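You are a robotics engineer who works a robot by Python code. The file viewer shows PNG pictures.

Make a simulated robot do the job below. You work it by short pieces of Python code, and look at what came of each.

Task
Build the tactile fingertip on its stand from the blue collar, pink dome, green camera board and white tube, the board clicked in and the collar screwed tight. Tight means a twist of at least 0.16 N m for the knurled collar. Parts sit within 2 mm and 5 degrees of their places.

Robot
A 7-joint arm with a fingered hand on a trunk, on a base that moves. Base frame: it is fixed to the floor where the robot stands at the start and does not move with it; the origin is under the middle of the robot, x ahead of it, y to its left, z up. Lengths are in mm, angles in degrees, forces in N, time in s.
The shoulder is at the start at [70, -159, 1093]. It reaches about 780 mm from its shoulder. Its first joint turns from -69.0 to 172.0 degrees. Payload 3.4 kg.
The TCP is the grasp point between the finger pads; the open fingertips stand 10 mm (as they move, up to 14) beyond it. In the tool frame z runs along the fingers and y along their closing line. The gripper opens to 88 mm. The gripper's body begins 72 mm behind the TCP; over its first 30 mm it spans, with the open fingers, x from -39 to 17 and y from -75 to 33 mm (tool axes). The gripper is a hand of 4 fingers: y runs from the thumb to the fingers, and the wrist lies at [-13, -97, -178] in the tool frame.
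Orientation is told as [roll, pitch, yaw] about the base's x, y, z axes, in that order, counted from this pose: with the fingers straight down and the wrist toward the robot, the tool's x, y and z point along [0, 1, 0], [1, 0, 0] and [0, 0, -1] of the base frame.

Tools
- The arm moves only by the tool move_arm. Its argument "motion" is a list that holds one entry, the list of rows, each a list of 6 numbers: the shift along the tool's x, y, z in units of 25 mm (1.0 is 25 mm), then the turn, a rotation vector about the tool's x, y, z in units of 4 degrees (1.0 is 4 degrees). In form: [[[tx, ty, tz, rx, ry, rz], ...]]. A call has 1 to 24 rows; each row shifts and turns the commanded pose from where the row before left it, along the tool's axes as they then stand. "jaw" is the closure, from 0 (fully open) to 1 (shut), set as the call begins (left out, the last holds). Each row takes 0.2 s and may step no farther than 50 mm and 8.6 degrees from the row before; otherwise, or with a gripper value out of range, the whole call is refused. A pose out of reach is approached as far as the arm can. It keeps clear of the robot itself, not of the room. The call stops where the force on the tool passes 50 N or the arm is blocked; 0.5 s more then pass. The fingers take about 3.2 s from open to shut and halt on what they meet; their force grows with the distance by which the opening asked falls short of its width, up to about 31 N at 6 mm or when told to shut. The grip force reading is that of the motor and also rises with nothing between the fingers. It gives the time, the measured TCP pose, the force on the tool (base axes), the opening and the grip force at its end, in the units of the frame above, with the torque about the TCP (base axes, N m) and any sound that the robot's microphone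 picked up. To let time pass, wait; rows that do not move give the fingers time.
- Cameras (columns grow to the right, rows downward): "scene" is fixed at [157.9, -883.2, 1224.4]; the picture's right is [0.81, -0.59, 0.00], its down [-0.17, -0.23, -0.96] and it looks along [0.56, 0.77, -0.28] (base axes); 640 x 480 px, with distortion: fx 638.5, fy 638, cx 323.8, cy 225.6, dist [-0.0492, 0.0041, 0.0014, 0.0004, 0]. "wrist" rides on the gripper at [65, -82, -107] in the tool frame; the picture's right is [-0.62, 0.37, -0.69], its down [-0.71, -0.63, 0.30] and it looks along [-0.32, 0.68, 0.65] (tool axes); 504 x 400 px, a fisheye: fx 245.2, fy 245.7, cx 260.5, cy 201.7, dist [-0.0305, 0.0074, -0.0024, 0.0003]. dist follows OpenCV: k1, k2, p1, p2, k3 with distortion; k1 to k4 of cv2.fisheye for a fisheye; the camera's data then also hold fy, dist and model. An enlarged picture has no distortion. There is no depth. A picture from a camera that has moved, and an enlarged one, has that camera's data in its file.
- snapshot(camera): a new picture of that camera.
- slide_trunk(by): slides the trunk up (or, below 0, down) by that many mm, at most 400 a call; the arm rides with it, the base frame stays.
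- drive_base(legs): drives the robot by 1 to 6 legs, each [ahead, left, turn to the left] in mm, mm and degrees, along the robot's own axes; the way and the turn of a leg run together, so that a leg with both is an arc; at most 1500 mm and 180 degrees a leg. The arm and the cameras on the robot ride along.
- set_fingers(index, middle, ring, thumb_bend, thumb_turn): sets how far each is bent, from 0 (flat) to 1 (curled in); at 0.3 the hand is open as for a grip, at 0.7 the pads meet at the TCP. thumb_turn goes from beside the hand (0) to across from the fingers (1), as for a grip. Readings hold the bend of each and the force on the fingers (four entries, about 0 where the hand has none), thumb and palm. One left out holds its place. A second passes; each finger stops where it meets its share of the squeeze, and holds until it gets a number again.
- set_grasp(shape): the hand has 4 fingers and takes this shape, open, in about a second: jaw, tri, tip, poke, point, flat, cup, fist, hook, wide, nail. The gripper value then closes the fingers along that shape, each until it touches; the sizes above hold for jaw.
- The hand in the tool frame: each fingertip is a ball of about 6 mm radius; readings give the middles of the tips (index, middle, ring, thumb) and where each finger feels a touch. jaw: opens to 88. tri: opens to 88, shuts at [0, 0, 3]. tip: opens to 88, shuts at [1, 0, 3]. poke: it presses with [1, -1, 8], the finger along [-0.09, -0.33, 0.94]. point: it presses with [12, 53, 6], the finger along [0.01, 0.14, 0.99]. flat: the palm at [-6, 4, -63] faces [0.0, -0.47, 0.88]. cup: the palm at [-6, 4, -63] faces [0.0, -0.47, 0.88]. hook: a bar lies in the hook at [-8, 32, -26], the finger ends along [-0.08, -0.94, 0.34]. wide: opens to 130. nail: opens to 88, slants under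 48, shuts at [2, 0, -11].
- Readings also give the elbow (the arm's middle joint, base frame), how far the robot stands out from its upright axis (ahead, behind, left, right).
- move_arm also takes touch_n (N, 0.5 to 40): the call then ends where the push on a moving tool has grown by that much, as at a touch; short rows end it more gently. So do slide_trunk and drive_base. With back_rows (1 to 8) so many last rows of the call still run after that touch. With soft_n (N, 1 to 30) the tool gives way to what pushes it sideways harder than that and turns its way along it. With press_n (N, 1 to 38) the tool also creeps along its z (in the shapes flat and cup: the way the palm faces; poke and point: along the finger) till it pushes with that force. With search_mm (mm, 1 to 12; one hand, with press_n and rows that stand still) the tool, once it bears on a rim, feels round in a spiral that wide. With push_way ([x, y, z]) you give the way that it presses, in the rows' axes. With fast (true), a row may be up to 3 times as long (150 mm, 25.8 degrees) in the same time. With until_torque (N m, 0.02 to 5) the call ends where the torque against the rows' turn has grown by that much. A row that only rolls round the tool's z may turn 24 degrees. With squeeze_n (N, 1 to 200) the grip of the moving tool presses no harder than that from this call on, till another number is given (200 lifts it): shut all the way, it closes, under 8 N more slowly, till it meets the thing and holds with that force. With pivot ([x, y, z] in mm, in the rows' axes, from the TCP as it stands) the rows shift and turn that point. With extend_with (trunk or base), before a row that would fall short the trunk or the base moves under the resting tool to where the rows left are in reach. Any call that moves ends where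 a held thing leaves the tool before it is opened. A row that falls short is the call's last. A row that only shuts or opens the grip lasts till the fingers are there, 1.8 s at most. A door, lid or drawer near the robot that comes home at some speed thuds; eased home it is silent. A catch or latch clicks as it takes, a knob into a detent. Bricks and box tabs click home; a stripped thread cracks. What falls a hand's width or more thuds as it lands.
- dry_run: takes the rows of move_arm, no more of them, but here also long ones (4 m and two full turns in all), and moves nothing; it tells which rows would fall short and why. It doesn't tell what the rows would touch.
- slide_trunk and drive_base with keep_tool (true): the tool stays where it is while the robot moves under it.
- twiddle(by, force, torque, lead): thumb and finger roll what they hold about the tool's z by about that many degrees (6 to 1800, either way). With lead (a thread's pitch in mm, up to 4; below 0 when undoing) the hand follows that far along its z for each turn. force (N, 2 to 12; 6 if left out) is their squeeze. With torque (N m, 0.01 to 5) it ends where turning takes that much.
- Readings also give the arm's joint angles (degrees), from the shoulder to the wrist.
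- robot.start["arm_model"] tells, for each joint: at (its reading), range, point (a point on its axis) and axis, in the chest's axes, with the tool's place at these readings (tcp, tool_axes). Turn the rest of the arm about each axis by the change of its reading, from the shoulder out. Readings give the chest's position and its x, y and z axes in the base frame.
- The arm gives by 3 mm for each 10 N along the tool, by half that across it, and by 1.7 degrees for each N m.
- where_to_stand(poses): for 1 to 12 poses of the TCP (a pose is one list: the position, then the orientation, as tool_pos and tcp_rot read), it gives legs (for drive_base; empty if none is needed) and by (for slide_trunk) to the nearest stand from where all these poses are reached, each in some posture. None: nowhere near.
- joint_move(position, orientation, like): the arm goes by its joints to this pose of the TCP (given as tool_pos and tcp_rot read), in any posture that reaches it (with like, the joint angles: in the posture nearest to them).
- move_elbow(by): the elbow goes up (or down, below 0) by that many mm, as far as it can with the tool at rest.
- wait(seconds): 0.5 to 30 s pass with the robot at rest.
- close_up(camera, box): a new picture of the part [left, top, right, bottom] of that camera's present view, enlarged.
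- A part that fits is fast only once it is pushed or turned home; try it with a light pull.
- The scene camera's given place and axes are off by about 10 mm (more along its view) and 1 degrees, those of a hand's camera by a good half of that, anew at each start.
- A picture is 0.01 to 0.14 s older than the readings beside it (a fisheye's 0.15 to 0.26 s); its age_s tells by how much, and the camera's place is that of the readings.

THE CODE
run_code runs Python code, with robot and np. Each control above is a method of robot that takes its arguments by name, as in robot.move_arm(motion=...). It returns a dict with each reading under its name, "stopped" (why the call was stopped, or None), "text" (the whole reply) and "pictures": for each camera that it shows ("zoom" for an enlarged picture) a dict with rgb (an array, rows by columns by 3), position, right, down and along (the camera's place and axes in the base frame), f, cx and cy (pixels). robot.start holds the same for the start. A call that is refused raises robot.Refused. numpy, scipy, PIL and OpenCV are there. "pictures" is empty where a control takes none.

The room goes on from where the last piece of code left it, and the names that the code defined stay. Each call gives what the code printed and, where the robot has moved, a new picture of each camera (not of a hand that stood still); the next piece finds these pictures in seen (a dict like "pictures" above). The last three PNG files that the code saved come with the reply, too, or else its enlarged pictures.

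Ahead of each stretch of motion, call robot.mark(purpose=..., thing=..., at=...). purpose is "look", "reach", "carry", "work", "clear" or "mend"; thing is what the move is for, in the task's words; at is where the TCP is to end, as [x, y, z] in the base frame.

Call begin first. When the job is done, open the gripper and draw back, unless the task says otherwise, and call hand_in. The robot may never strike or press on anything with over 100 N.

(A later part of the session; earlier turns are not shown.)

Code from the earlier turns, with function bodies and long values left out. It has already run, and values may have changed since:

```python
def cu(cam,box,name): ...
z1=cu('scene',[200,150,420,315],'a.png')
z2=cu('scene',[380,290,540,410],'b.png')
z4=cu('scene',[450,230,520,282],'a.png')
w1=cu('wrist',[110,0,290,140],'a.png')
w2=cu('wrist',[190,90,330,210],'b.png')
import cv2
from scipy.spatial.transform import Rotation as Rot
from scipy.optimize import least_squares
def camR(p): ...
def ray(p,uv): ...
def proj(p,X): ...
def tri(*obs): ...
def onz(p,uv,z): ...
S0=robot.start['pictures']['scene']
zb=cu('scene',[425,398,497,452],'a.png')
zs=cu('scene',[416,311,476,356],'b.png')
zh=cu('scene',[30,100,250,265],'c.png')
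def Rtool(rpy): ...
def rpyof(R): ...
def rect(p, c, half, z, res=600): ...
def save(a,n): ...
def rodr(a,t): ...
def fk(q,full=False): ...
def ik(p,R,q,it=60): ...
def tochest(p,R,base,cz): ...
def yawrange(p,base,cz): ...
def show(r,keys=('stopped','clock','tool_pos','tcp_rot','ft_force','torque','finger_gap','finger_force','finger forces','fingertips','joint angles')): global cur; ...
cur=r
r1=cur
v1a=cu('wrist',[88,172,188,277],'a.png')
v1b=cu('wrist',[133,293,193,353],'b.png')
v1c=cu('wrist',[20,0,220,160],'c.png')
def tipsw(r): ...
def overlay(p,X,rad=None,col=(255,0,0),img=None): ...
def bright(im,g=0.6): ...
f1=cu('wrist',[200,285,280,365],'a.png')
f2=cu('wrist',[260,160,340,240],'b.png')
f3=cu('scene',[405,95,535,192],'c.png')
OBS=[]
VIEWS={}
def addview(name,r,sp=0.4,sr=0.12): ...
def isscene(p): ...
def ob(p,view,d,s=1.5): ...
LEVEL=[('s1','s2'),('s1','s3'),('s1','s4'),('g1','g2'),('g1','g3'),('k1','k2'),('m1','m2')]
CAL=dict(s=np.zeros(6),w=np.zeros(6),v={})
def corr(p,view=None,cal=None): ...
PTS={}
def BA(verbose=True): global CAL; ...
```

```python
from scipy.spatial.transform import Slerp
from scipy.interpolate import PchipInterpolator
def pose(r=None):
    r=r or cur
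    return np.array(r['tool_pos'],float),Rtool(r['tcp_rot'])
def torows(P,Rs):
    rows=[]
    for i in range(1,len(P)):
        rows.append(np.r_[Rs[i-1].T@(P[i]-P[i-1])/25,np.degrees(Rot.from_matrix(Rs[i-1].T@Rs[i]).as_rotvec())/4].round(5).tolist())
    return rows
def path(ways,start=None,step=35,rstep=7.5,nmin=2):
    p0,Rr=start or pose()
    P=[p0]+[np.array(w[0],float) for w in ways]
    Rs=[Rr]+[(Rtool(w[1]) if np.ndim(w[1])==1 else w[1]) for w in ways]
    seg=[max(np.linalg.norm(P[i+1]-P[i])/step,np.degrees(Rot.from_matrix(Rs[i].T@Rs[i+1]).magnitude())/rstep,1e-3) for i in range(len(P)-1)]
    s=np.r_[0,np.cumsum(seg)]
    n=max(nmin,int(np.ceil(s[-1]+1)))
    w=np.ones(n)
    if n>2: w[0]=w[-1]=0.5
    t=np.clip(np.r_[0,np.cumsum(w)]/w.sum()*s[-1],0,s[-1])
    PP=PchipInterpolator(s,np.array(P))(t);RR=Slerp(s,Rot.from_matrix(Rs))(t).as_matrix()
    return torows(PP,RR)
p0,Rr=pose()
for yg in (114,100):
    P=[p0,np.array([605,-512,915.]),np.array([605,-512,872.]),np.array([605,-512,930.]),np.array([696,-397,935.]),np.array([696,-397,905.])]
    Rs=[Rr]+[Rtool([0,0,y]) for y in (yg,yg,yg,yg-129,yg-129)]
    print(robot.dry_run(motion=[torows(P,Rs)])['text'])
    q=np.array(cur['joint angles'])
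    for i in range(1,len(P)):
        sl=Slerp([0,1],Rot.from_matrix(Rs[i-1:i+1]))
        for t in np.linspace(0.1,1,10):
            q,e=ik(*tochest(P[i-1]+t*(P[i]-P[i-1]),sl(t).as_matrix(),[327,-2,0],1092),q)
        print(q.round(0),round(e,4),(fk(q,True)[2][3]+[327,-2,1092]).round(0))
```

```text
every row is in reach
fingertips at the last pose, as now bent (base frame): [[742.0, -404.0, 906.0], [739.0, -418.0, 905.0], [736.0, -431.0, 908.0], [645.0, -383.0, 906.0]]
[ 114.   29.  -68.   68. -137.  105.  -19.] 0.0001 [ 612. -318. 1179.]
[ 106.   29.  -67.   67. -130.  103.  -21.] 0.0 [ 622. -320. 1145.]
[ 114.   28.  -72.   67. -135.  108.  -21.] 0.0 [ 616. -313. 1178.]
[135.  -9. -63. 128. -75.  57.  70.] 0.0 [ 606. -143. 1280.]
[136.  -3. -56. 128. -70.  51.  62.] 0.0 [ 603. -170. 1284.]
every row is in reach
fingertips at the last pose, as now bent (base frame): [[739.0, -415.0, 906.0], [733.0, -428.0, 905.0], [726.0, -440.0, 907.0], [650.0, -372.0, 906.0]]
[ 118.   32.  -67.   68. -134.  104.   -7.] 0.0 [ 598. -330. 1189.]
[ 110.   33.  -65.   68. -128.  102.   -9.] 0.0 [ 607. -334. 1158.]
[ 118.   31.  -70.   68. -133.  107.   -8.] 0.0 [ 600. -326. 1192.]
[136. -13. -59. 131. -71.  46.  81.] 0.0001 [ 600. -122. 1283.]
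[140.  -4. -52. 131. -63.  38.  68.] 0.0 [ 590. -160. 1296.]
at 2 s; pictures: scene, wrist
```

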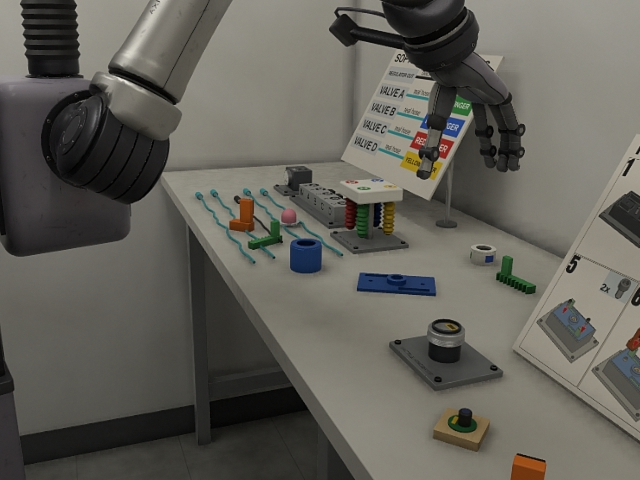

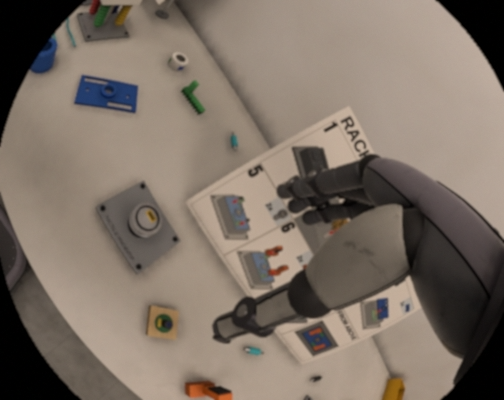

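```python
robot.mark(purpose='reach',thing='green camera board',at=[605,-512,872])
r=robot.set_grasp(shape='tip');show(r)
def go(ways,step=35,rstep=7.5,nmin=2,still=0,start=None,quiet=False,**kw):
    global cur,CMD
    rows=path(ways,start,step,rstep,nmin)+[[0]*6]*still
    r=robot.move_arm(motion=[rows],**kw)
    w=ways[-1];CMD=(np.array(w[0],float),Rtool(w[1]) if np.ndim(w[1])==1 else w[1])
    cur=r
    if not quiet: print(len(rows),'rows');show(r)
    return r
r2=go([([605,-512,912],[0,0,108])],jaw=0.58)
print(r2['text'])
```

```text
stopped None
clock 2.9
tool_pos [642.2, -447.6, 1100.0]
tcp_rot [0.0, 0.0, 0.0]
ft_force [-0.1, 0.4, 0.0]
torque [0.0, 0.02, 0.01]
finger_gap 88.3
finger_force 0.0
finger forces [0.0, 0.0, 0.0, 0.1, 0.0, 0.1]
fingertips [[-1.0, 48.3, 2.7], [-6.8, -2.9, -38.2], [-21.0, -6.4, -42.1], [1.0, -49.7, 0.0]]
joint angles [149.6, -3.6, -83.2, 107.6, -110.2, 78.7, 79.3]
16 rows
stopped None
clock 7.2
tool_pos [604.4, -509.6, 913.1]
tcp_rot [-0.2, -0.3, 107.8]
ft_force [-0.3, 0.3, 0.5]
torque [0.03, 0.02, 0.0]
finger_gap 37.3
finger_force 0.1
finger forces [0.0, 0.0, 0.1, 0.0, 0.1, 0.0]
fingertips [[-0.8, 24.5, 3.5], [-7.8, -2.8, -40.1], [-20.8, -6.2, -45.9], [0.0, -24.9, 2.1]]
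joint angles [126.4, 34.5, -58.4, 68.0, -148.4, 98.7, -5.7]
clock: 7.2
tool_pos: [604.4, -509.6, 913.1]
tcp_rot: [-0.2, -0.3, 107.8]
ft_force: [-0.3, 0.3, 0.5]
torque: [0.03, 0.02, 0.0]
finger_gap: 37.3
finger_force: 0.1
shape: tip
bend: [0.53, 0.93, 0.95, 0.53, 1.0]
finger forces: [0.0, 0.0, 0.1, 0.0, 0.1, 0.0]
fingertips: [[-0.8, 24.5, 3.5], [-7.8, -2.8, -40.1], [-20.8, -6.2, -45.9], [0.0, -24.9, 2.1]]
joint angles: [126.4, 34.5, -58.4, 68.0, -148.4, 98.7, -5.7]
elbow: [573.3, -337.5, 1206.8]
joints allow a turn about the tool's z of: [360.0, -170.0]
trunk travel left (down, up): [-715.0, 125.0]
robot x, y, heading: [322.1, 2.7, -0.1]
stands out: [370.0, 247.0, 260.0, 655.0]
chest position: [323.1, -1.3, 1093.5]
chest axes: [[1.0, -0.0015, -0.0004], [0.0015, 1.0, 0.0019], [0.0004, -0.0019, 1.0]]
at 7 s; pictures: scene, wrist
```

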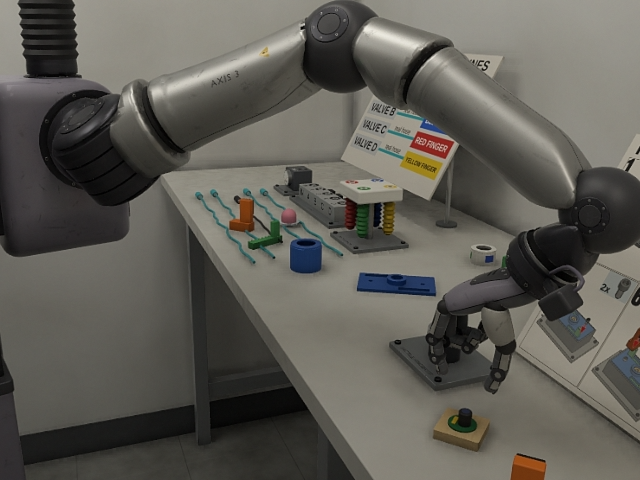

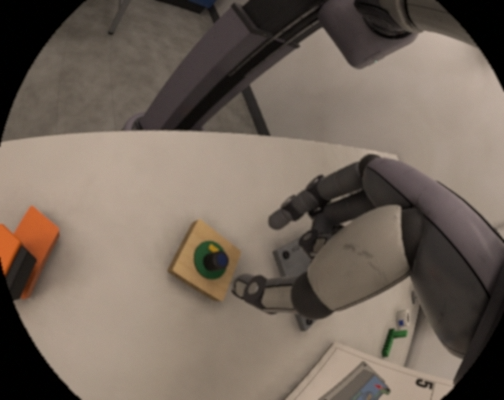

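```python
addview('v2',r2,0.6,0.15)
g1=cu('wrist',[165,185,305,325],'a.png');save(overlay(corr(g1),np.vstack([tipsw(r2)[[0,3]],PTS['lens']]),6,img=bright(g1['rgb'])),'a.png')
g2=cu('scene',[400,345,530,442],'b.png');save(overlay(corr(g2),tipsw(r2)[[0,3]],6,img=bright(g2['rgb'])),'b.png')
g3=cu('wrist',[265,215,425,375],'c.png');save(overlay(corr(g3),[PTS[k] for k in('s1','s2','s3','s4','signbl','tube')],img=bright(g3['rgb'])),'c.png')
```

```text
at 7 s; pictures: a.png, b.png, c.png
```

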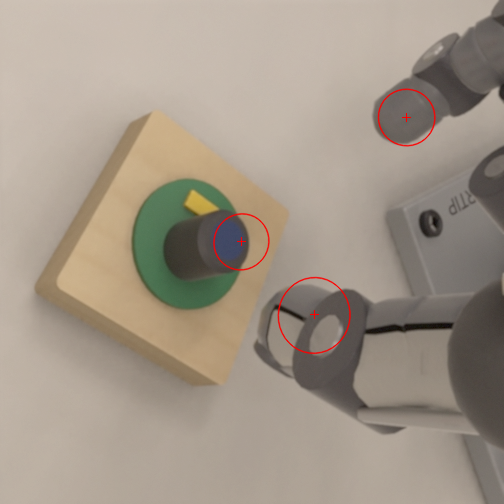

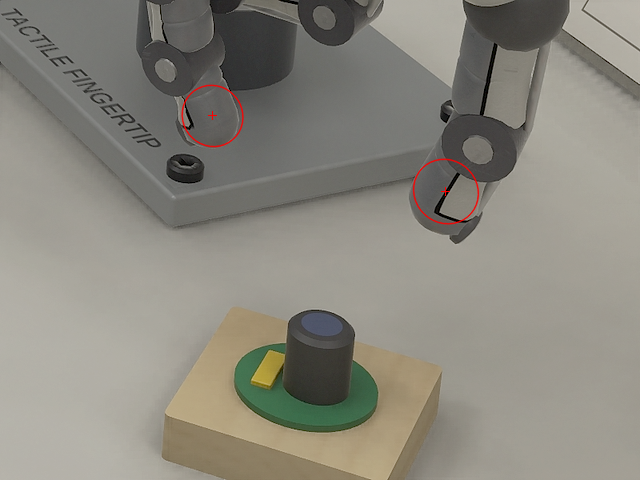

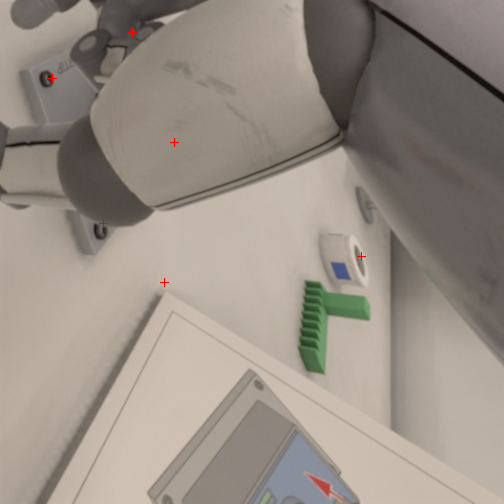

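```python
ob(g1,'v2',dict(lens=(231.5,241),s2=(433.5,223),m2=(193.5,189.5),ih2=(433,52),th2=(325,335)),1.2)
ob(g3,'v2',dict(s3=(101.5,231),signbl=(164,291),tube=(360,261)),1.5)
ob(g2,None,dict(ih2=(166,69),th2=(477,149)),1.5)
ob(g1,'v2',{0:(401,115)},3);ob(g1,'v2',{3:(298,320)},8)
ob(g2,'v2',{0:(212,118)},4);ob(g2,'v2',{3:(440,203)},8)
BA()
```

```text
cost 48.21292827820358 185
s [ 3.752 -8.293 23.424 -0.601 -0.084 -0.932] [2.954 1.912 2.576 0.153 0.261 0.18 ]
w [-5.299  1.099  8.327 -0.23  -0.956 -0.03 ] [0.611 0.765 0.937 0.224 0.19  0.209]
v0 [ 2.387  2.058  2.094 -0.314 -0.999  0.001]
v1 [-0.39  -0.188  0.121  0.089  0.182 -0.086]
v2 [ 0.636  0.228 -0.507  0.033  0.034  0.156]
bh [ 781.5 -158.3  850.7] [3.1 3.1 2.4]
collar [737.8 -41.3 887.8] [3.2 3.6 2.2]
g1 [880.1  65.5 853.7] [4.6 5.1 2.6]
g2 [856.3 -27.5 853.7] [4.1 4.2 2.6]
g3 [944.6 -55.4 853.7] [4.6 4.1 2.6]
h3 [819.5 -35.1 848.8] [4.1 4.3 2.8]
ih2 [ 588.9 -482.4  921.3] [0.8 0.9 0.9]
k1 [ 700.1 -392.5  891.5] [0.9 0.9 0.9]
k2 [ 708.1 -395.   891.5] [0.9 0.9 0.9]
lens [ 604.8 -514.   874.1] [0.7 0.7 1. ]
m1 [ 605.  -501.2  861.1] [0.7 0.7 1. ]
m2 [ 593.9 -506.7  861.1] [0.7 0.7 1. ]
ring [ 695.1 -399.6  895.1] [0.9 0.8 0.9]
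s1 [ 670.1 -344.6  857.9] [1.  1.  1.1]
s2 [ 646.7 -436.8  858. ] [0.7 0.8 1.1]
s3 [ 718.9 -455.1  857.9] [0.9 0.9 1.1]
s4 [ 741.7 -362.9  857.9] [1.2 1.1 1.1]
signbl [ 782.4 -431.1  852.5] [1.7 1.4 1.6]
th2 [ 609.9 -542.5  925.4] [0.9 0.9 1.1]
tube [1005.6 -191.3  871.3] [4.6 3.8 2.5]
big v2 s3 [-0.691 -2.319]
at 7 s; pictures: none, as the robot has not moved
```

```python
VIEWS['v0'].update(sp=6,sr=0.3);VIEWS['v1'].update(sp=2,sr=0.25)
BA()
def circ(c,r,n=72):
    t=np.linspace(0,2*np.pi,n);return np.array(c)+np.c_[r*np.cos(t),r*np.sin(t),0*t]
def draw(p,curves,img=None,col=(255,0,0),sc=1):
    im=(bright(p['rgb']) if img is None else img).copy()
    if sc!=1 and img is None: im=cv2.resize(im,None,fx=sc,fy=sc,interpolation=cv2.INTER_CUBIC)
    for c in curves:
        uv=(proj(p,c)+0.5)*sc-0.5
        cv2.polylines(im,[(np.clip(uv,-1e4,1e4)*16).round().astype(np.int32)],False,col,1,cv2.LINE_AA,4)
    return im
def fitcirc(obs,x0):
    # obs: list of (pic,[uv..]); horizontal circle cx,cy,cz,r
    def res(x):
        out=[]
        for p,uvs in obs:
            for uv in uvs:
                o,d=ray(p,uv);X=o+d*(x[2]-o[2])/d[2];out.append(np.hypot(*(X[:2]-x[:2]))-x[3])
        out.append((x[2]-x0[2])*(1e-3 if len(obs)>1 else 10))
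        return out
    s=least_squares(res,x0);return s.x.round(2),np.abs(s.fun).max().round(2)
zbc=corr(zb);g1c=corr(g1,'v2');v1bc=corr(v1b,'v1')
print('board top',fitcirc([(zbc,[(203,203),(230,164),(275,150),(440,195),(459,237),(430,281),(360,297),(280,282),(220,243)]),(v1bc,[(300,150),(350,195),(322,264),(273,286),(340,165)])],[604,-512,860,14.5]))
zsc=corr(zs)
print('ring in',fitcirc([(zsc,[(191,136),(230,99),(300,90),(380,105),(440,138),(462,172),(420,202),(350,208),(270,194),(210,165)])],[695,-400,PTS['ring'][2],15]))
print('floor',fitcirc([(zsc,[(197,148),(240,127),(300,122),(380,135),(430,158),(456,181)])],[695,-400,PTS['k1'][2],15]))
for n,uv in dict(k1=(306,146),k2=(374,135),i1=(328,151),i2=(369,144),i3=(388,197),i4=(430,190)).items(): print(n,onz(zsc,uv,PTS['k1'][2]))
for n,uv in dict(a=(82,264),b=(196,88),c=(90,281),d=(458,396),e=(478,392),f=(572,202),g=(212,84),h=(564,186)).items(): print(n,onz(zbc,uv,858.5))
```

```text
cost 37.65722854065541 185
s [ 1.765 -7.551 24.933 -0.501  0.14  -0.804] [3.409 2.422 3.932 0.179 0.31  0.232]
w [-6.046  0.9    8.814 -0.222 -0.698  0.15 ] [0.708 0.87  1.157 0.265 0.225 0.254]
v0 [ 2.59   2.194  2.399 -0.277 -0.791 -0.084]
v1 [-2.01  -2.13   0.699  0.24   0.34  -0.173]
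v2 [ 0.103  0.119 -0.113  0.037  0.014  0.086]
bh [ 781.  -161.2  852.8] [3.5 3.8 2.5]
collar [737.9 -44.8 890. ] [3.6 4.7 2.5]
g1 [880.1  60.9 856.3] [5.3 6.5 3. ]
g2 [855.8 -31.7 856.3] [4.7 5.4 3. ]
g3 [943.6 -59.8 856.3] [5.3 5.4 3. ]
h3 [819.2 -39.  851.2] [4.5 5.3 3. ]
ih2 [ 588.1 -483.   922.1] [0.8 1.2 1.1]
k1 [ 698.9 -394.1  892.9] [1.2 1.4 1.1]
k2 [ 706.9 -396.7  893. ] [1.2 1.4 1.1]
lens [ 603.6 -514.6  875.5] [0.8 1.  1.2]
m1 [ 603.7 -501.9  862.5] [0.8 1.  1.2]
m2 [ 592.7 -507.3  862.5] [0.8 1.  1.2]
ring [ 694.  -401.2  896.5] [1.1 1.4 1.1]
s1 [ 669.4 -346.1  859.5] [1.2 1.6 1.3]
s2 [ 645.6 -437.9  859.5] [0.9 1.2 1.3]
s3 [ 717.4 -456.4  859.5] [1.2 1.3 1.3]
s4 [ 740.7 -364.8  859.5] [1.5 1.7 1.3]
signbl [ 780.6 -432.8  854.1] [2.1 1.8 1.7]
th2 [ 608.4 -543.2  926.5] [1.  1.1 1.3]
tube [1003.7 -195.2  873.4] [5.2 4.7 2.8]
board top (array([ 602.56, -512.87,  861.32,   14.05]), np.float64(0.29))
ring in (array([ 694.09, -401.04,  896.53,   14.5 ]), np.float64(0.82))
floor (array([ 693.37, -401.47,  892.95,   14.86]), np.float64(0.2))
k1 [ 698.5 -394.3  892.9]
k2 [ 706.9 -396.7  892.9]
i1 [ 699.6 -396.6  892.9]
i2 [ 704.7 -398.   892.9]
i3 [ 696.6 -408.4  892.9]
i4 [ 701.8 -409.8  892.9]
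a [ 576.9 -500.   858.5]
b [ 612.8 -483.1  858.5]
c [ 575.4 -502.7  858.5]
d [ 592.9 -539.9  858.5]
e [ 595.3 -540.7  858.5]
f [ 631.1 -523.4  858.5]
g [ 615.  -483.5  858.5]
h [ 632.8 -520.8  858.5]
at 7 s; pictures: none, as the robot has not moved
```

```python
def totool(X,r=None):
    p,R=pose(r);return ((np.array(X)-p)@R).round(2)
g2c=corr(g2)
print(totool(tri((g1c,(298,320)),(g2c,(440,203)))[0]),totool(tri((g1c,(401,115)),(g2c,(212,118)))[0]),totool(tri((g1c,(262,355)),(g2c,(456,242)))[0]))
r3=go([([603.9,-514.5,874.6],[0,0,110])],start=CMD,step=15,jaw=0.72)
addview('v3',r3,0.6,0.15)
h1=cu('wrist',[200,190,320,310],'a.png');save(overlay(corr(h1),np.vstack([tipsw(r3)[[0,3]],PTS['lens']]),6,img=bright(h1['rgb'])),'a.png')
h2=cu('scene',[420,380,510,448],'b.png');save(overlay(corr(h2),tipsw(r3)[[0,3]],6,img=bright(h2['rgb'])),'b.png')
```

```text
[  0.27 -25.04   3.87] [ 0.67 22.78  2.22] [ -2.05 -28.88  12.56]
4 rows
stopped None
clock 8.5
tool_pos [604.3, -513.9, 875.4]
tcp_rot [0.0, 0.0, 110.1]
ft_force [0.8, 0.9, -0.6]
torque [-0.01, -0.02, 0.02]
finger_gap 22.7
finger_force 0.0
finger forces [0.0, 0.0, 0.0, 0.0, 0.0, 0.0]
fingertips [[1.3, 17.9, 2.7], [-7.8, -3.5, -38.8], [-20.8, -6.2, -45.9], [0.6, -19.2, 3.5]]
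joint angles [119.2, 35.5, -56.6, 66.5, -145.0, 96.4, -9.3]
at 9 s; pictures: scene, wrist, a.png, b.png
```

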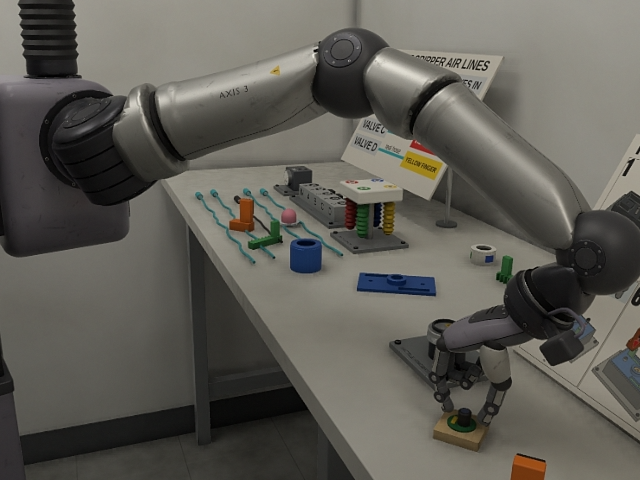

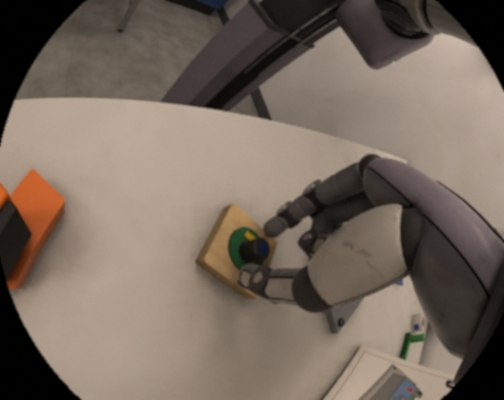

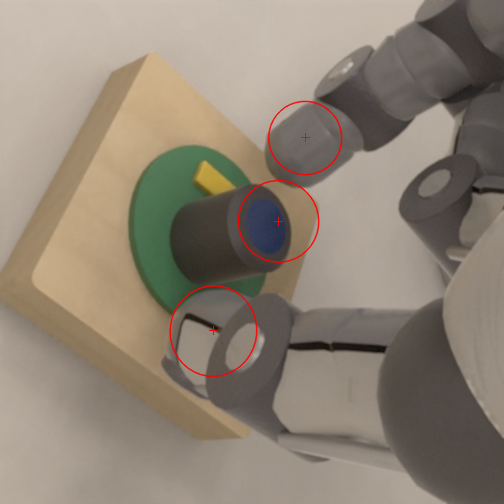

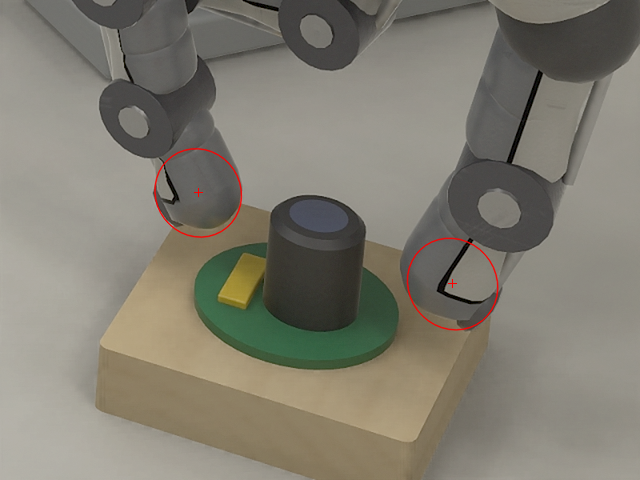

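```python
ob(h1,'v3',dict(lens=(265.5,227),m2=(205,160.5),ih3=(340.5,68.5),th3=(245,349),mh3=(434,184)),1.2)
ob(h2,None,dict(ih3=(133.5,121),th3=(500,208),mh3=(316.5,31.5)),1.5)
ob(h1,'v3',{0:(302,146)},4);ob(h1,'v3',{3:(210,332)},8)
ob(h2,'v3',{0:(200,187)},5);ob(h2,'v3',{3:(447,274)},8)
BA()
h1c=corr(h1,'v3');h2c=corr(h2)
print('index',totool(tri((h1c,(302,146)),(h2c,(200,187)))[0]),'thumb',totool(tri((h1c,(210,332)),(h2c,(447,274)))[0]),'lens',totool(PTS['lens']))
print(totool(PTS['ih3']),totool(PTS['th3']),totool(PTS['ih2'],r2),totool(PTS['th2'],r2))
```

```text
cost 47.79946252754066 215
s [ 0.735 -8.346 22.186 -0.584  0.152 -0.911] [3.317 2.37  3.637 0.175 0.304 0.223]
w [-5.805  0.512  8.891 -0.248 -0.711  0.137] [0.621 0.833 1.068 0.26  0.21  0.248]
v0 [ 0.885  2.165  2.657 -0.316 -0.814 -0.023]
v1 [-2.338 -1.896  1.046  0.218  0.381 -0.144]
v2 [ 0.05  -0.636 -0.58  -0.011  0.008  0.091]
v3 [ 0.095  0.795  0.394  0.06   0.019 -0.029]
bh [ 781.5 -160.   851.5] [3.4 3.6 2.4]
collar [738.2 -43.  888.6] [3.6 4.4 2.4]
g1 [881.   63.2 854.6] [5.2 6.1 2.9]
g2 [856.7 -29.7 854.6] [4.6 5.1 2.9]
g3 [945.1 -57.8 854.6] [5.1 5.1 2.9]
h3 [820.  -37.1 849.6] [4.4 5.  2.9]
ih2 [ 587.9 -483.1  921.6] [0.7 1.  0.9]
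ih3 [ 589.1 -491.8  883. ] [0.6 0.9 0.9]
k1 [ 699.1 -393.9  892.3] [1.1 1.3 0.9]
k2 [ 707.1 -396.5  892.3] [1.1 1.3 0.9]
lens [ 603.4 -515.   874.8] [0.6 0.8 0.9]
m1 [ 603.6 -502.2  861.7] [0.7 0.9 0.9]
m2 [ 592.5 -507.6  861.8] [0.6 0.8 0.9]
mh3 [ 605.5 -509.   901. ] [0.7 1.  0.9]
ring [ 694.1 -401.   895.9] [1.  1.2 0.9]
s1 [ 669.4 -345.8  858.7] [1.2 1.4 1. ]
s2 [ 645.6 -437.9  858.7] [0.8 1.  1. ]
s3 [ 717.7 -456.5  858.7] [1.1 1.2 1. ]
s4 [ 741.  -364.5  858.7] [1.4 1.5 1. ]
signbl [ 781.2 -432.7  853.3] [1.9 1.7 1.5]
th2 [ 608.2 -543.7  926.3] [0.9 1.  1.1]
th3 [ 608.4 -540.5  888.2] [0.8 0.9 1. ]
tube [1005.3 -194.   872.3] [5.1 4.5 2.6]
big v1 k1 [-2.059  0.539]
big v1 0 [0.019 2.185]
big v2 lens [-2.015  0.336]
big None mh3 [-0.218 -2.052]
index [ 0.24 17.98  3.2 ] thumb [  0.54 -18.65   3.1 ] lens [ 1.2  -0.74  0.64]
[ 6.71 25.99 -7.62] [  5.32 -26.38 -12.84] [ 7.54 30.35 -8.33] [  6.76 -33.52 -13.36]
at 9 s; pictures: none, as the robot has not moved
```

```python
def rel(rows,quiet=False,**kw):
    # rows in mm and degrees, tool axes
    global cur,CMD
    rr=[[a[0]/25,a[1]/25,a[2]/25]+[b/4 for b in (list(a[3:])+[0,0,0])[:3]] for a in rows]
    r=robot.move_arm(motion=[np.array(rr,float).tolist()],**kw);cur=r
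    p,R=CMD
    for a in rr: p=p+R@(np.array(a[:3])*25);R=R@Rot.from_rotvec(np.radians(np.array(a[3:])*4)).as_matrix()
    CMD=(p,R)
    if not quiet: show(r);print('cmd',p.round(1),rpyof(R).round(1))
    for l in r['text'].split('\n'):
        if l.split(':')[0] not in robot.start and not l.startswith('at ') : print('  >>',l)
    return r
r=rel([[0.8,-1.0,2.2]])
r4=rel([[0,0,0]]*2,jaw=1,squeeze_n=18)
h3=cu('wrist',[200,190,320,310],'a.png');save(bright(h3['rgb']),'a.png')
h4=cu('scene',[420,380,510,448],'b.png');save(bright(h4['rgb']),'b.png')
```

```text
stopped None
clock 9.2
tool_pos [604.0, -513.3, 874.7]
tcp_rot [0.0, 0.0, 110.1]
ft_force [0.6, -0.4, -0.4]
torque [0.0, -0.03, 0.01]
finger_gap 23.6
finger_force 0.2
finger forces [0.1, 0.1, 0.0, 0.0, 0.0, 0.1]
fingertips [[1.3, 17.9, 2.7], [-7.8, -3.5, -38.8], [-20.6, -5.5, -47.4], [0.6, -19.2, 3.5]]
joint angles [119.0, 35.7, -56.4, 66.3, -144.9, 96.3, -9.3]
cmd [ 603.5 -515.7  872.4] [  0.   0. 110.]
  >> joints allow a turn about the tool's z of: [360.0, -170.0]
stopped None
clock 10.9
tool_pos [603.7, -513.7, 874.6]
tcp_rot [0.0, 0.1, 110.1]
ft_force [0.8, -0.6, -0.2]
torque [0.01, -0.04, 0.0]
finger_gap 7.8
finger_force 18.0
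finger forces [16.3, 0.0, 0.0, 0.0, 16.3, 0.0]
fingertips [[1.2, 9.1, 2.9], [-7.1, -2.5, -46.3], [-21.3, -5.8, -51.4], [-0.9, -10.6, 1.6]]
joint angles [118.9, 35.8, -56.4, 66.3, -145.0, 96.3, -9.3]
cmd [ 603.5 -515.7  872.4] [  0.   0. 110.]
  >> mean force: [0.18, -0.09, 0.15]
  >> touch: [[1.6, 6.1, 3.0], -, -, [-0.8, -6.4, 2.4]]
  >> joints allow a turn about the tool's z of: [360.0, -170.0]
at 11 s; pictures: scene, wrist, a.png, b.png
```

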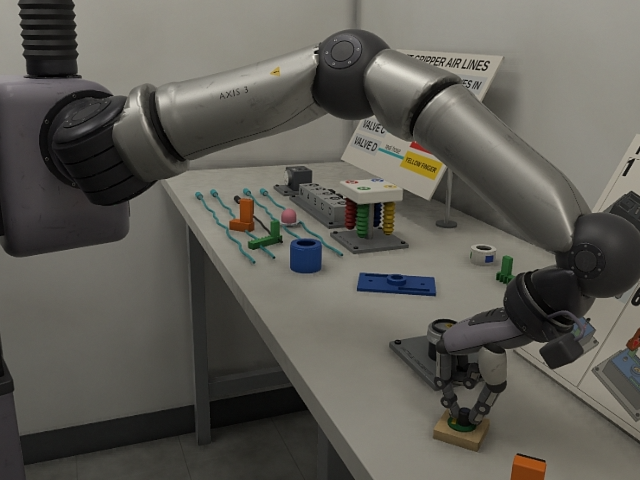

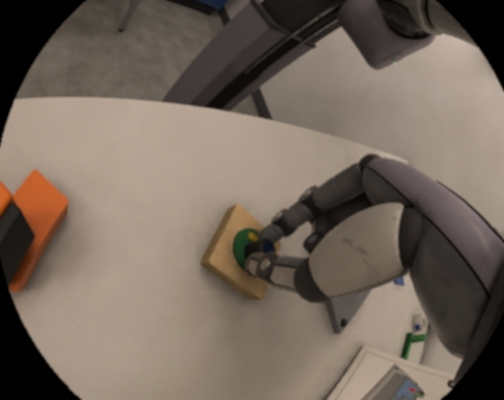

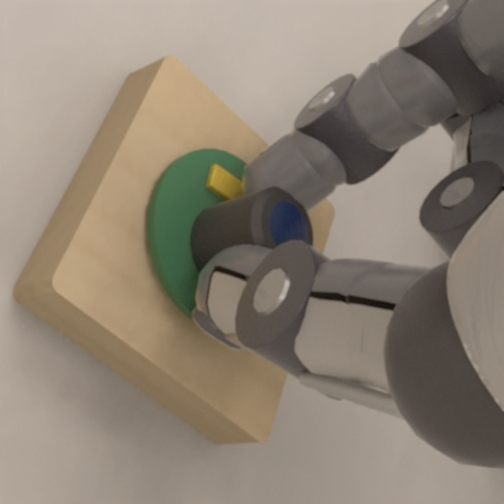

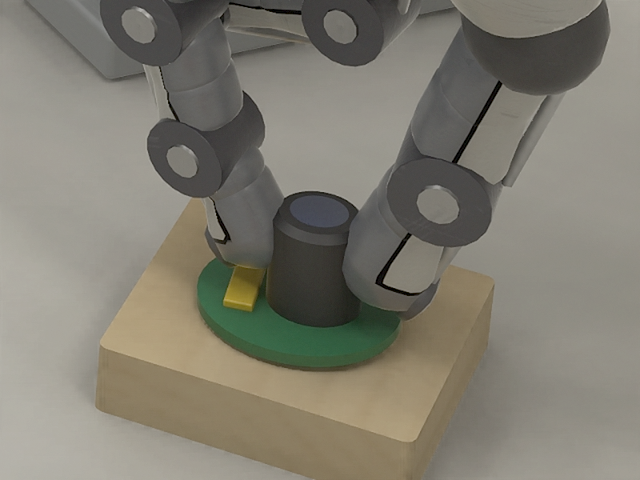

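```python
addview('v4',r4,0.7,0.15)
ob(h3,'v4',dict(lens4=(290,228),m24=(216.5,163.5),ih4=(321,99),th4=(271.5,291),mh4=(457,192)),1.5)
ob(h4,None,dict(lens4=(319,211),m24=(224,300),ih4=(182,160),th4=(438,204),mh4=(340,27)),1.5)
ob(h3,'v4',dict(bc1=(167,56),bc2=(53,283)),2);ob(h1,'v3',dict(bc1=(151,53),bc2=(32,279)),2);ob(g1,'v2',dict(bc1=(154,112),bc2=(56,284)),1.5)
ob(h4,None,dict(bc1=(100,345),bc2=(414,442)),3)
BA(False);print(CAL['v']);print({k:PTS[k].round(1) for k in('lens','lens4','m2','m24','ring','k1','bc1','bc2')})
h3c=corr(h3,'v4');h4c=corr(h4);h2c=corr(h2)
zz=PTS['m24'][2]
save(np.hstack([bright(rect(p,PTS['lens'],20,zz,400)) for p in(h2c,h4c,h3c)]),'a.png')
```

```text
{'v0': array([ 0.087,  2.038,  1.89 , -0.347, -0.821,  0.045]), 'v1': array([-3.009, -1.789,  1.233,  0.21 ,  0.413, -0.073]), 'v2': array([ 0.218, -0.834, -0.735, -0.056, -0.029,  0.118]), 'v3': array([ 0.192,  0.805,  0.164,  0.066,  0.044, -0.071]), 'v4': array([-0.298,  0.152,  0.445,  0.065,  0.028, -0.027])}
{'lens': array([ 603.5, -515.3,  874.7]), 'lens4': array([ 603. , -514.9,  875.7]), 'm2': array([ 592.7, -507.9,  861.7]), 'm24': array([ 591.7, -509.1,  862.3]), 'ring': array([ 694. , -401.2,  895.9]), 'k1': array([ 699. , -394.1,  892.4]), 'bc1': array([ 573. , -504.2,  858.6]), 'bc2': array([ 591.9, -543.7,  859.7])}
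at 11 s; pictures: a.png
```

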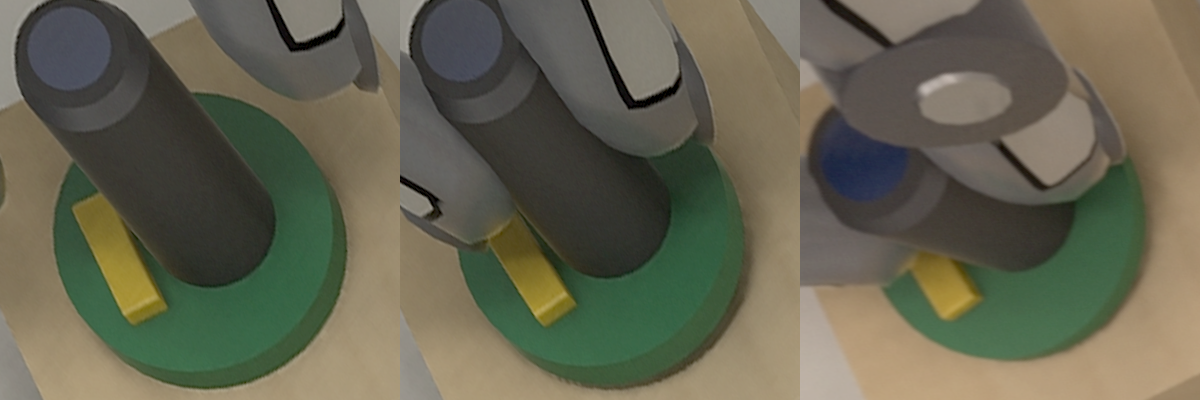

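```python
robot.mark(purpose='carry',thing='green camera board',at=[692,-400.7,906])
p=CMD[0]
r5=go([([p[0],p[1],p[2]+14],[0,0,110]),([p[0]+4,p[1]+5,p[2]+45],[0,0,98]),([670,-430,937],[0,0,5]),([692,-400.7,924],[0,0,-27.5])],start=CMD,step=14,rstep=7.5)
addview('v5',r5,0.7,0.15)
i1=cu('wrist',[180,185,320,325],'a.png');save(bright(i1['rgb']),'a.png')
i2=cu('scene',[400,280,496,352],'b.png');save(bright(i2['rgb']),'b.png')
```

```text
21 rows
stopped None
clock 15.6
tool_pos [690.8, -400.6, 925.2]
tcp_rot [0.1, 0.1, -27.3]
ft_force [-0.2, 0.2, 0.2]
torque [-0.05, 0.04, 0.03]
finger_gap 8.1
finger_force 18.0
finger forces [17.1, 0.1, 0.0, 0.0, 17.1, 0.0]
fingertips [[1.2, 9.1, 2.9], [-6.7, -2.7, -49.7], [-21.8, -3.6, -54.5], [0.8, -10.1, 2.0]]
joint angles [134.5, -11.3, -59.6, 130.3, -69.3, 48.2, 77.8]
at 16 s; pictures: scene, wrist, a.png, b.png
```

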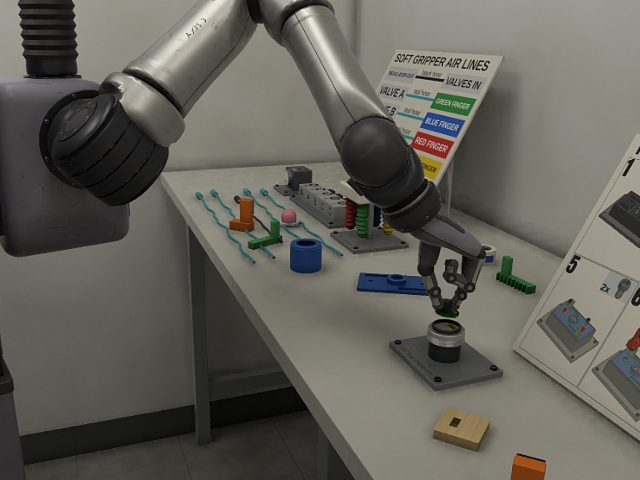

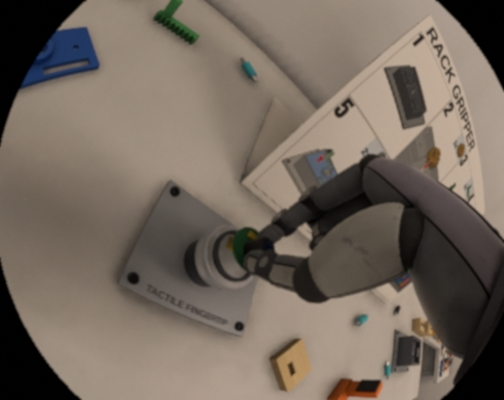

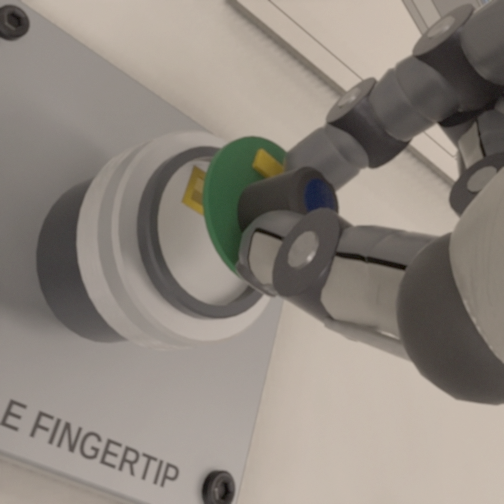

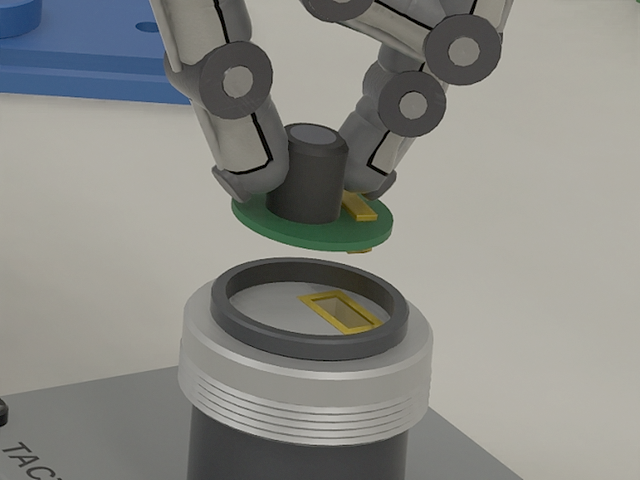

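```python
def big(p,n,sc=2,g=0.6): save(cv2.resize(bright(p['rgb'],g),None,fx=sc,fy=sc,interpolation=cv2.INTER_CUBIC),n)
def h(*uvs,sc=2): return [((u+.5)/sc-.5,(v+.5)/sc-.5) for u,v in uvs]
i3=cu('wrist',[110,170,280,340],'a.png');big(i3,'a.png')
i4=cu('wrist',[205,210,285,290],'b.png');big(i4,'b.png')
i5=cu('scene',[418,294,474,336],'c.png');big(i5,'c.png')
```

```text
at 16 s; pictures: a.png, b.png, c.png
```

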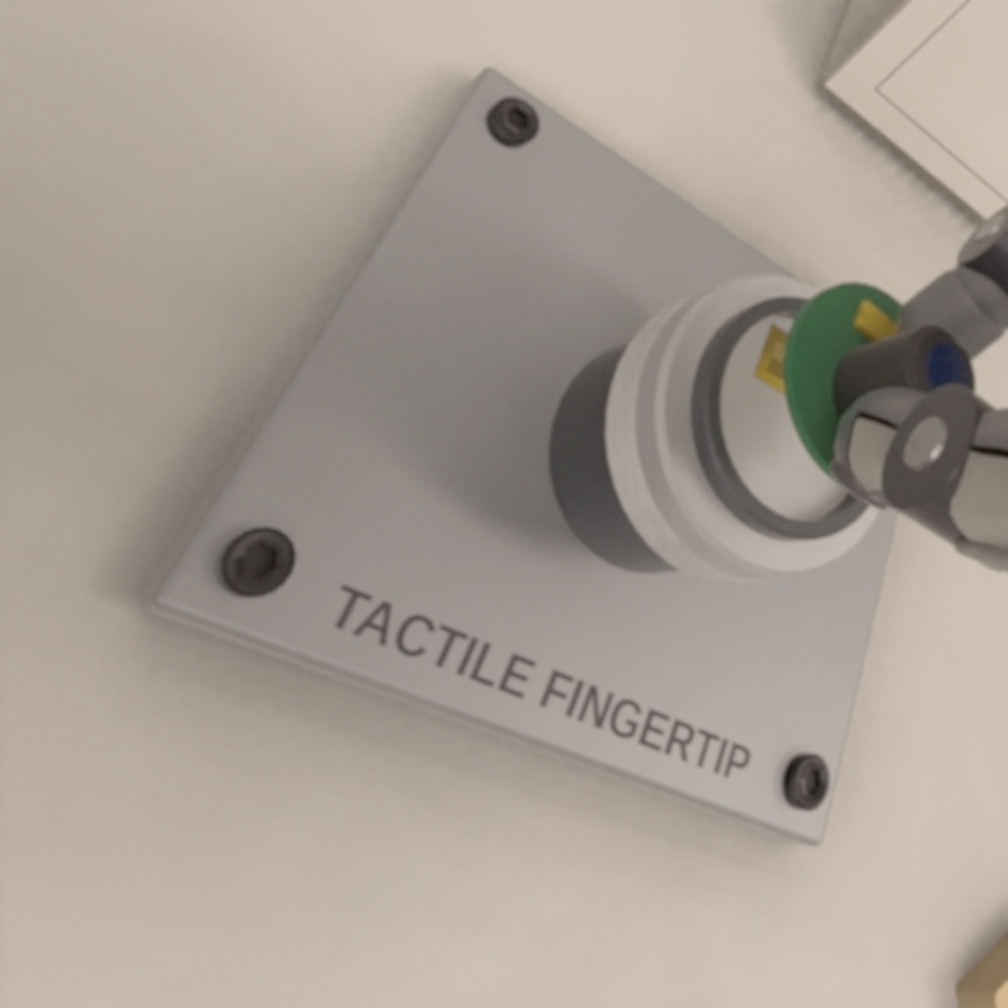

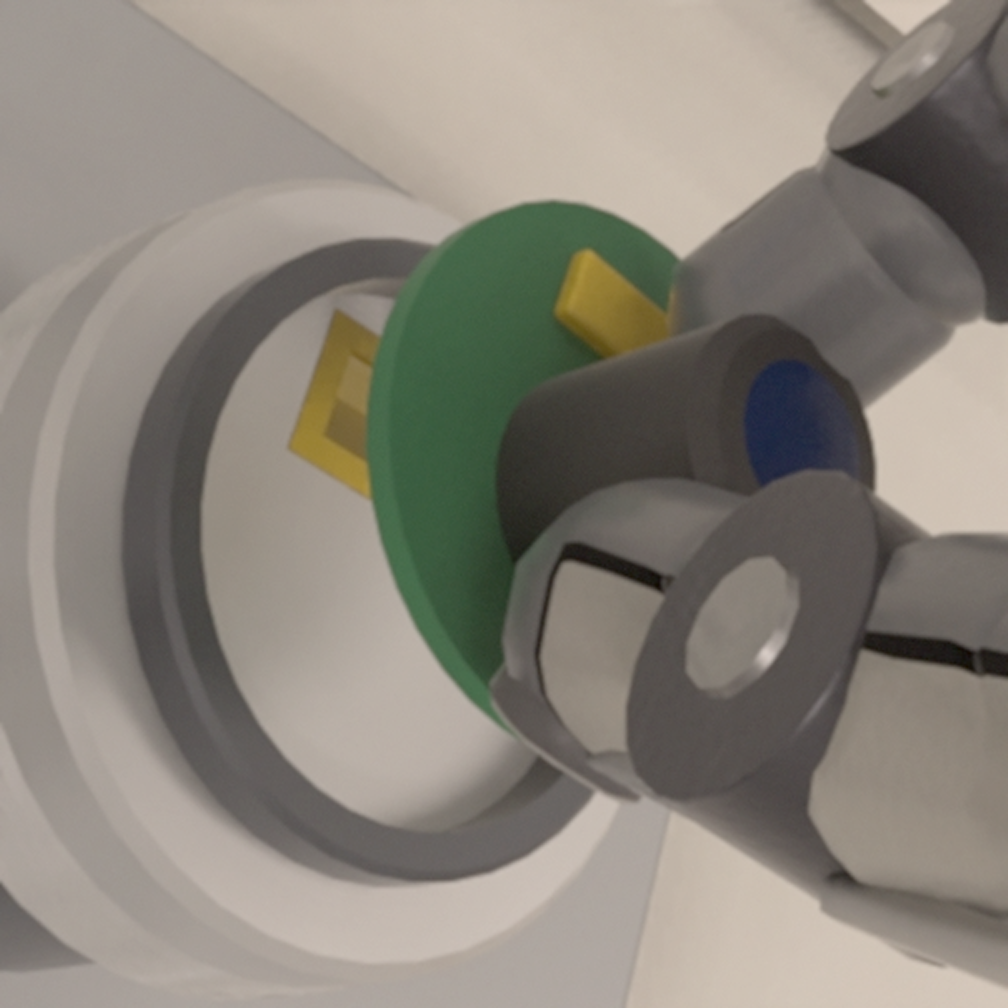

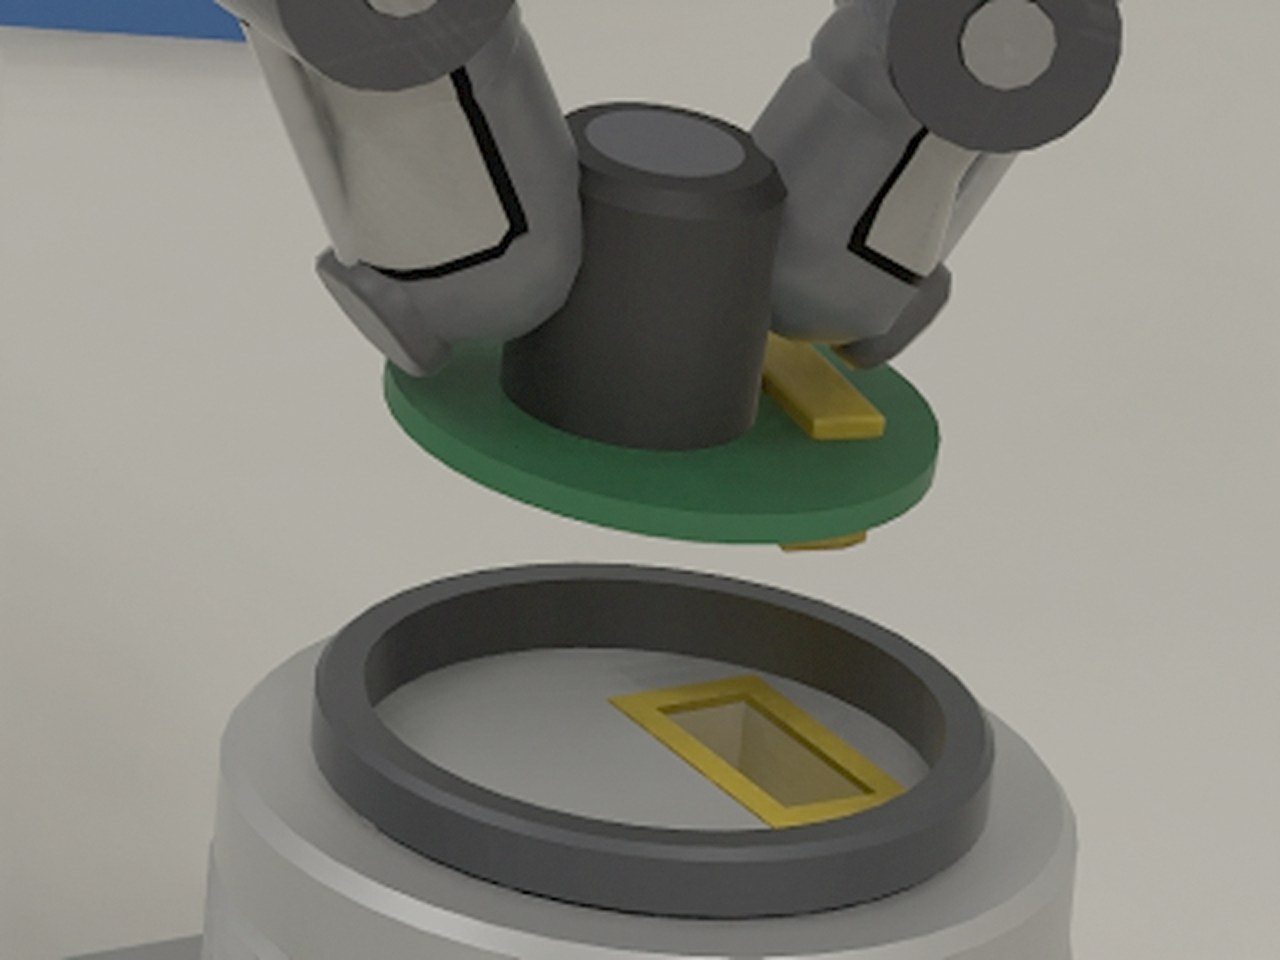

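```python
def hd(**k): return {n:h(v)[0] for n,v in k.items()}
ob(i3,'v5',hd(s1=(262,560),s2=(811,781),s4=(517,121),signbl=(824,85)),1.2)
ob(i4,'v5',hd(k1=(289,446),k2=(335,309),lens5=(803,433),ih5=(911,57),th5=(742,626)),1.5)
ob(i5,None,hd(k1=(610,699),k2=(756,675),lens5=(665,143),ih5=(1008,42)),2)
ob(i2,None,dict(th5=(237.5,81)),1.5)
BA()
def fitpose(pts,circs,x0,prior=None,verbose=True):
    # pts: (pic,uv,X_local); circs: (pic,uvs,centre_local,r); x=[pos, roll,pitch,yaw]
    rp=[(ray(p,uv),np.array(X,float)) for p,uv,X in pts]
    rc=[(ray(p,uv),circ(c,r,721)) for p,uvs,c,r in circs for uv in uvs]
    def res(x):
        R=Rot.from_euler('z',x[5],degrees=True).as_matrix();R=Rot.from_rotvec(np.radians([x[3],x[4],0])).as_matrix()@R
        out=[]
        for (o,d),X in rp: out+=list(np.cross(R@X+x[:3]-o,d))
        for (o,d),C in rc:
            W=C@R.T+x[:3]-o;D=np.cross(W,d);i=np.argmin((D**2).sum(1));t=W[(i+1)%720]-W[(i-1)%720];n=np.cross(t,d);n/=np.linalg.norm(n);out.append(W[i]@n)
        out+=list((x-x0)*(prior if prior is not None else 1e-4))
        return np.array(out)
    s=least_squares(res,np.array(x0,float),diff_step=None)
    if verbose: print('pose',s.x.round(2),'rms',np.sqrt((s.fun**2).mean()).round(2),'max',np.abs(s.fun).max().round(2))
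    return s.x
i4c=corr(i4,'v5');i5c=corr(i5)
B5=fitpose([(i4c,h((803,433))[0],(-2,0,14.1)),(i5c,h((665,143))[0],(-2,0,14.1)),(i4c,h((589,248))[0],(9.5,6.1,1)),(i4c,h((565,311))[0],(5.5,6.1,1)),(i5c,h((884,417))[0],(9.5,-6.1,1)),(i5c,h((813,420))[0],(5.5,-6.1,1))],
 [(i4c,h((553,201),(620,220),(670,253),(392,370),(392,500),(440,625)),(0,0,0),14),(i4c,h((368,430),(385,550),(440,665),(385,325)),(0,0,-1.6),14),
  (i5c,h((900,375),(939,430),(880,499),(750,515),(600,497),(460,446),(386,370)),(0,0,0),14),(i5c,h((900,515),(740,542),(600,524),(460,470)),(0,0,-1.6),14)],[694,-401,912,0,0,-14])
print('ring in',fitcirc([(i5c,h((364,675),(450,600),(590,579),(750,601),(880,654),(947,735),(880,810),(730,830),(560,808),(420,750))),(i4c,h((202,520),(215,620),(270,745),(360,816),(420,831),(230,375)))],[694,-401,896,14.7]))
for n,uv in hd(a=(657,710),b=(747,695),c=(784,808),d=(876,792)).items(): print(n,onz(i5c,uv,PTS['k1'][2]))
print([onz(i5c,uv,B5[2]+1) for uv in h((813,420),(762,372),(884,417),(812,345))],[onz(i4c,uv,B5[2]+1) for uv in h((589,248),(667,313),(565,311),(617,354))])
```

```text
cost 82.5305180075924 291
s [ 2.666 -6.825 20.75  -0.502 -0.134 -1.197] [2.957 2.225 3.171 0.16  0.256 0.186]
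w [-6.228  1.593 10.06   0.12  -0.557  0.034] [0.543 0.711 0.98  0.216 0.184 0.217]
v0 [-0.661  0.736  1.805 -0.275 -0.722  0.097]
v1 [-4.181 -1.474  1.325  0.322  0.522 -0.04 ]
v2 [ 0.014 -0.798 -0.579 -0.049 -0.066  0.12 ]
v3 [ 0.037  0.995  0.298  0.065  0.046 -0.065]
v4 [-0.426  0.234  0.7    0.055  0.031 -0.027]
v5 [ 0.739 -0.244 -0.562 -0.034 -0.041  0.017]
bc1 [ 573.  -503.7  858.5] [0.6 0.8 0.9]
bc2 [ 592.  -543.1  859.5] [0.6 0.7 0.9]
bh [ 779.  -159.1  852. ] [3.  3.  2.2]
collar [734.8 -42.5 888.8] [3.1 3.6 2.1]
g1 [877.   64.7 855.3] [4.5 5.  2.5]
g2 [853.3 -28.4 855.3] [4.1 4.2 2.5]
g3 [942.2 -55.6 855.3] [4.5 4.2 2.5]
h3 [816.7 -36.  850.1] [4.  4.2 2.7]
ih2 [ 588.  -482.5  920.9] [0.6 0.8 0.8]
ih3 [ 589.1 -491.5  882.6] [0.6 0.7 0.7]
ih4 [ 589.2 -500.9  881.2] [0.6 0.8 0.8]
ih5 [ 712.9 -403.2  930. ] [0.7 0.7 0.7]
k1 [ 697.5 -393.7  892.7] [0.7 0.7 0.6]
k2 [ 705.9 -395.8  892.7] [0.7 0.7 0.6]
lens [ 603.3 -514.8  874.6] [0.5 0.6 0.7]
lens4 [ 603.  -514.3  875.5] [0.7 0.8 0.8]
lens5 [ 692.7 -398.7  927.6] [0.7 0.7 0.7]
m1 [ 603.5 -502.1  861.6] [0.5 0.6 0.7]
m2 [ 592.5 -507.4  861.6] [0.5 0.6 0.7]
m24 [ 591.7 -508.5  862.1] [0.6 0.7 0.8]
mh3 [ 605.4 -508.8  900.6] [0.6 0.7 0.7]
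mh4 [ 603.7 -514.3  904.4] [0.7 0.8 0.8]
ring [ 693.1 -400.5  896.2] [0.8 0.7 0.7]
s1 [ 668.2 -345.6  858.9] [0.8 0.8 0.7]
s2 [ 645.  -437.6  858.9] [0.5 0.6 0.7]
s3 [ 717.2 -455.7  858.9] [0.7 0.7 0.7]
s4 [ 740.  -363.7  858.9] [0.9 0.9 0.7]
signbl [ 781.1 -431.   853. ] [1.  0.9 1. ]
th2 [ 608.1 -543.6  926.2] [0.8 0.9 1. ]
th3 [ 608.1 -540.6  888.4] [0.7 0.8 0.8]
th4 [ 602.9 -534.4  887.6] [0.7 0.8 0.9]
th5 [ 680.5 -387.8  935.8] [0.7 0.8 0.7]
tube [1003.4 -191.2  873.3] [4.6 3.7 2.4]
big v1 k1 [-2.294  1.546]
big v1 0 [0.111 2.188]
big v1 3 [-2.118 -1.95 ]
big v2 lens [-2.769  0.27 ]
big None th5 [-9.324  1.989]
pose [ 693.62 -398.8   913.14    2.65    2.55  -20.37] rms 0.11 max 0.38
ring in (array([ 692.84, -400.74,  896.58,   14.7 ]), np.float64(0.47))
a [ 698.5 -395.9  892.7]
b [ 703.7 -397.3  892.7]
c [ 695.6 -407.7  892.7]
d [ 700.9 -409.   892.7]
[array([ 696.1, -406.9,  914.1]), array([ 698.2, -401.3,  914.1]), array([ 699.4, -408.7,  914.1]), array([ 702.9, -400.4,  914.1])] [array([ 704.5, -396.2,  914.1]), array([ 702.6, -401.8,  914.1]), array([ 700.8, -394.9,  914.1]), array([ 699.5, -398.6,  914.1])]
at 16 s; pictures: none, as the robot has not moved
```

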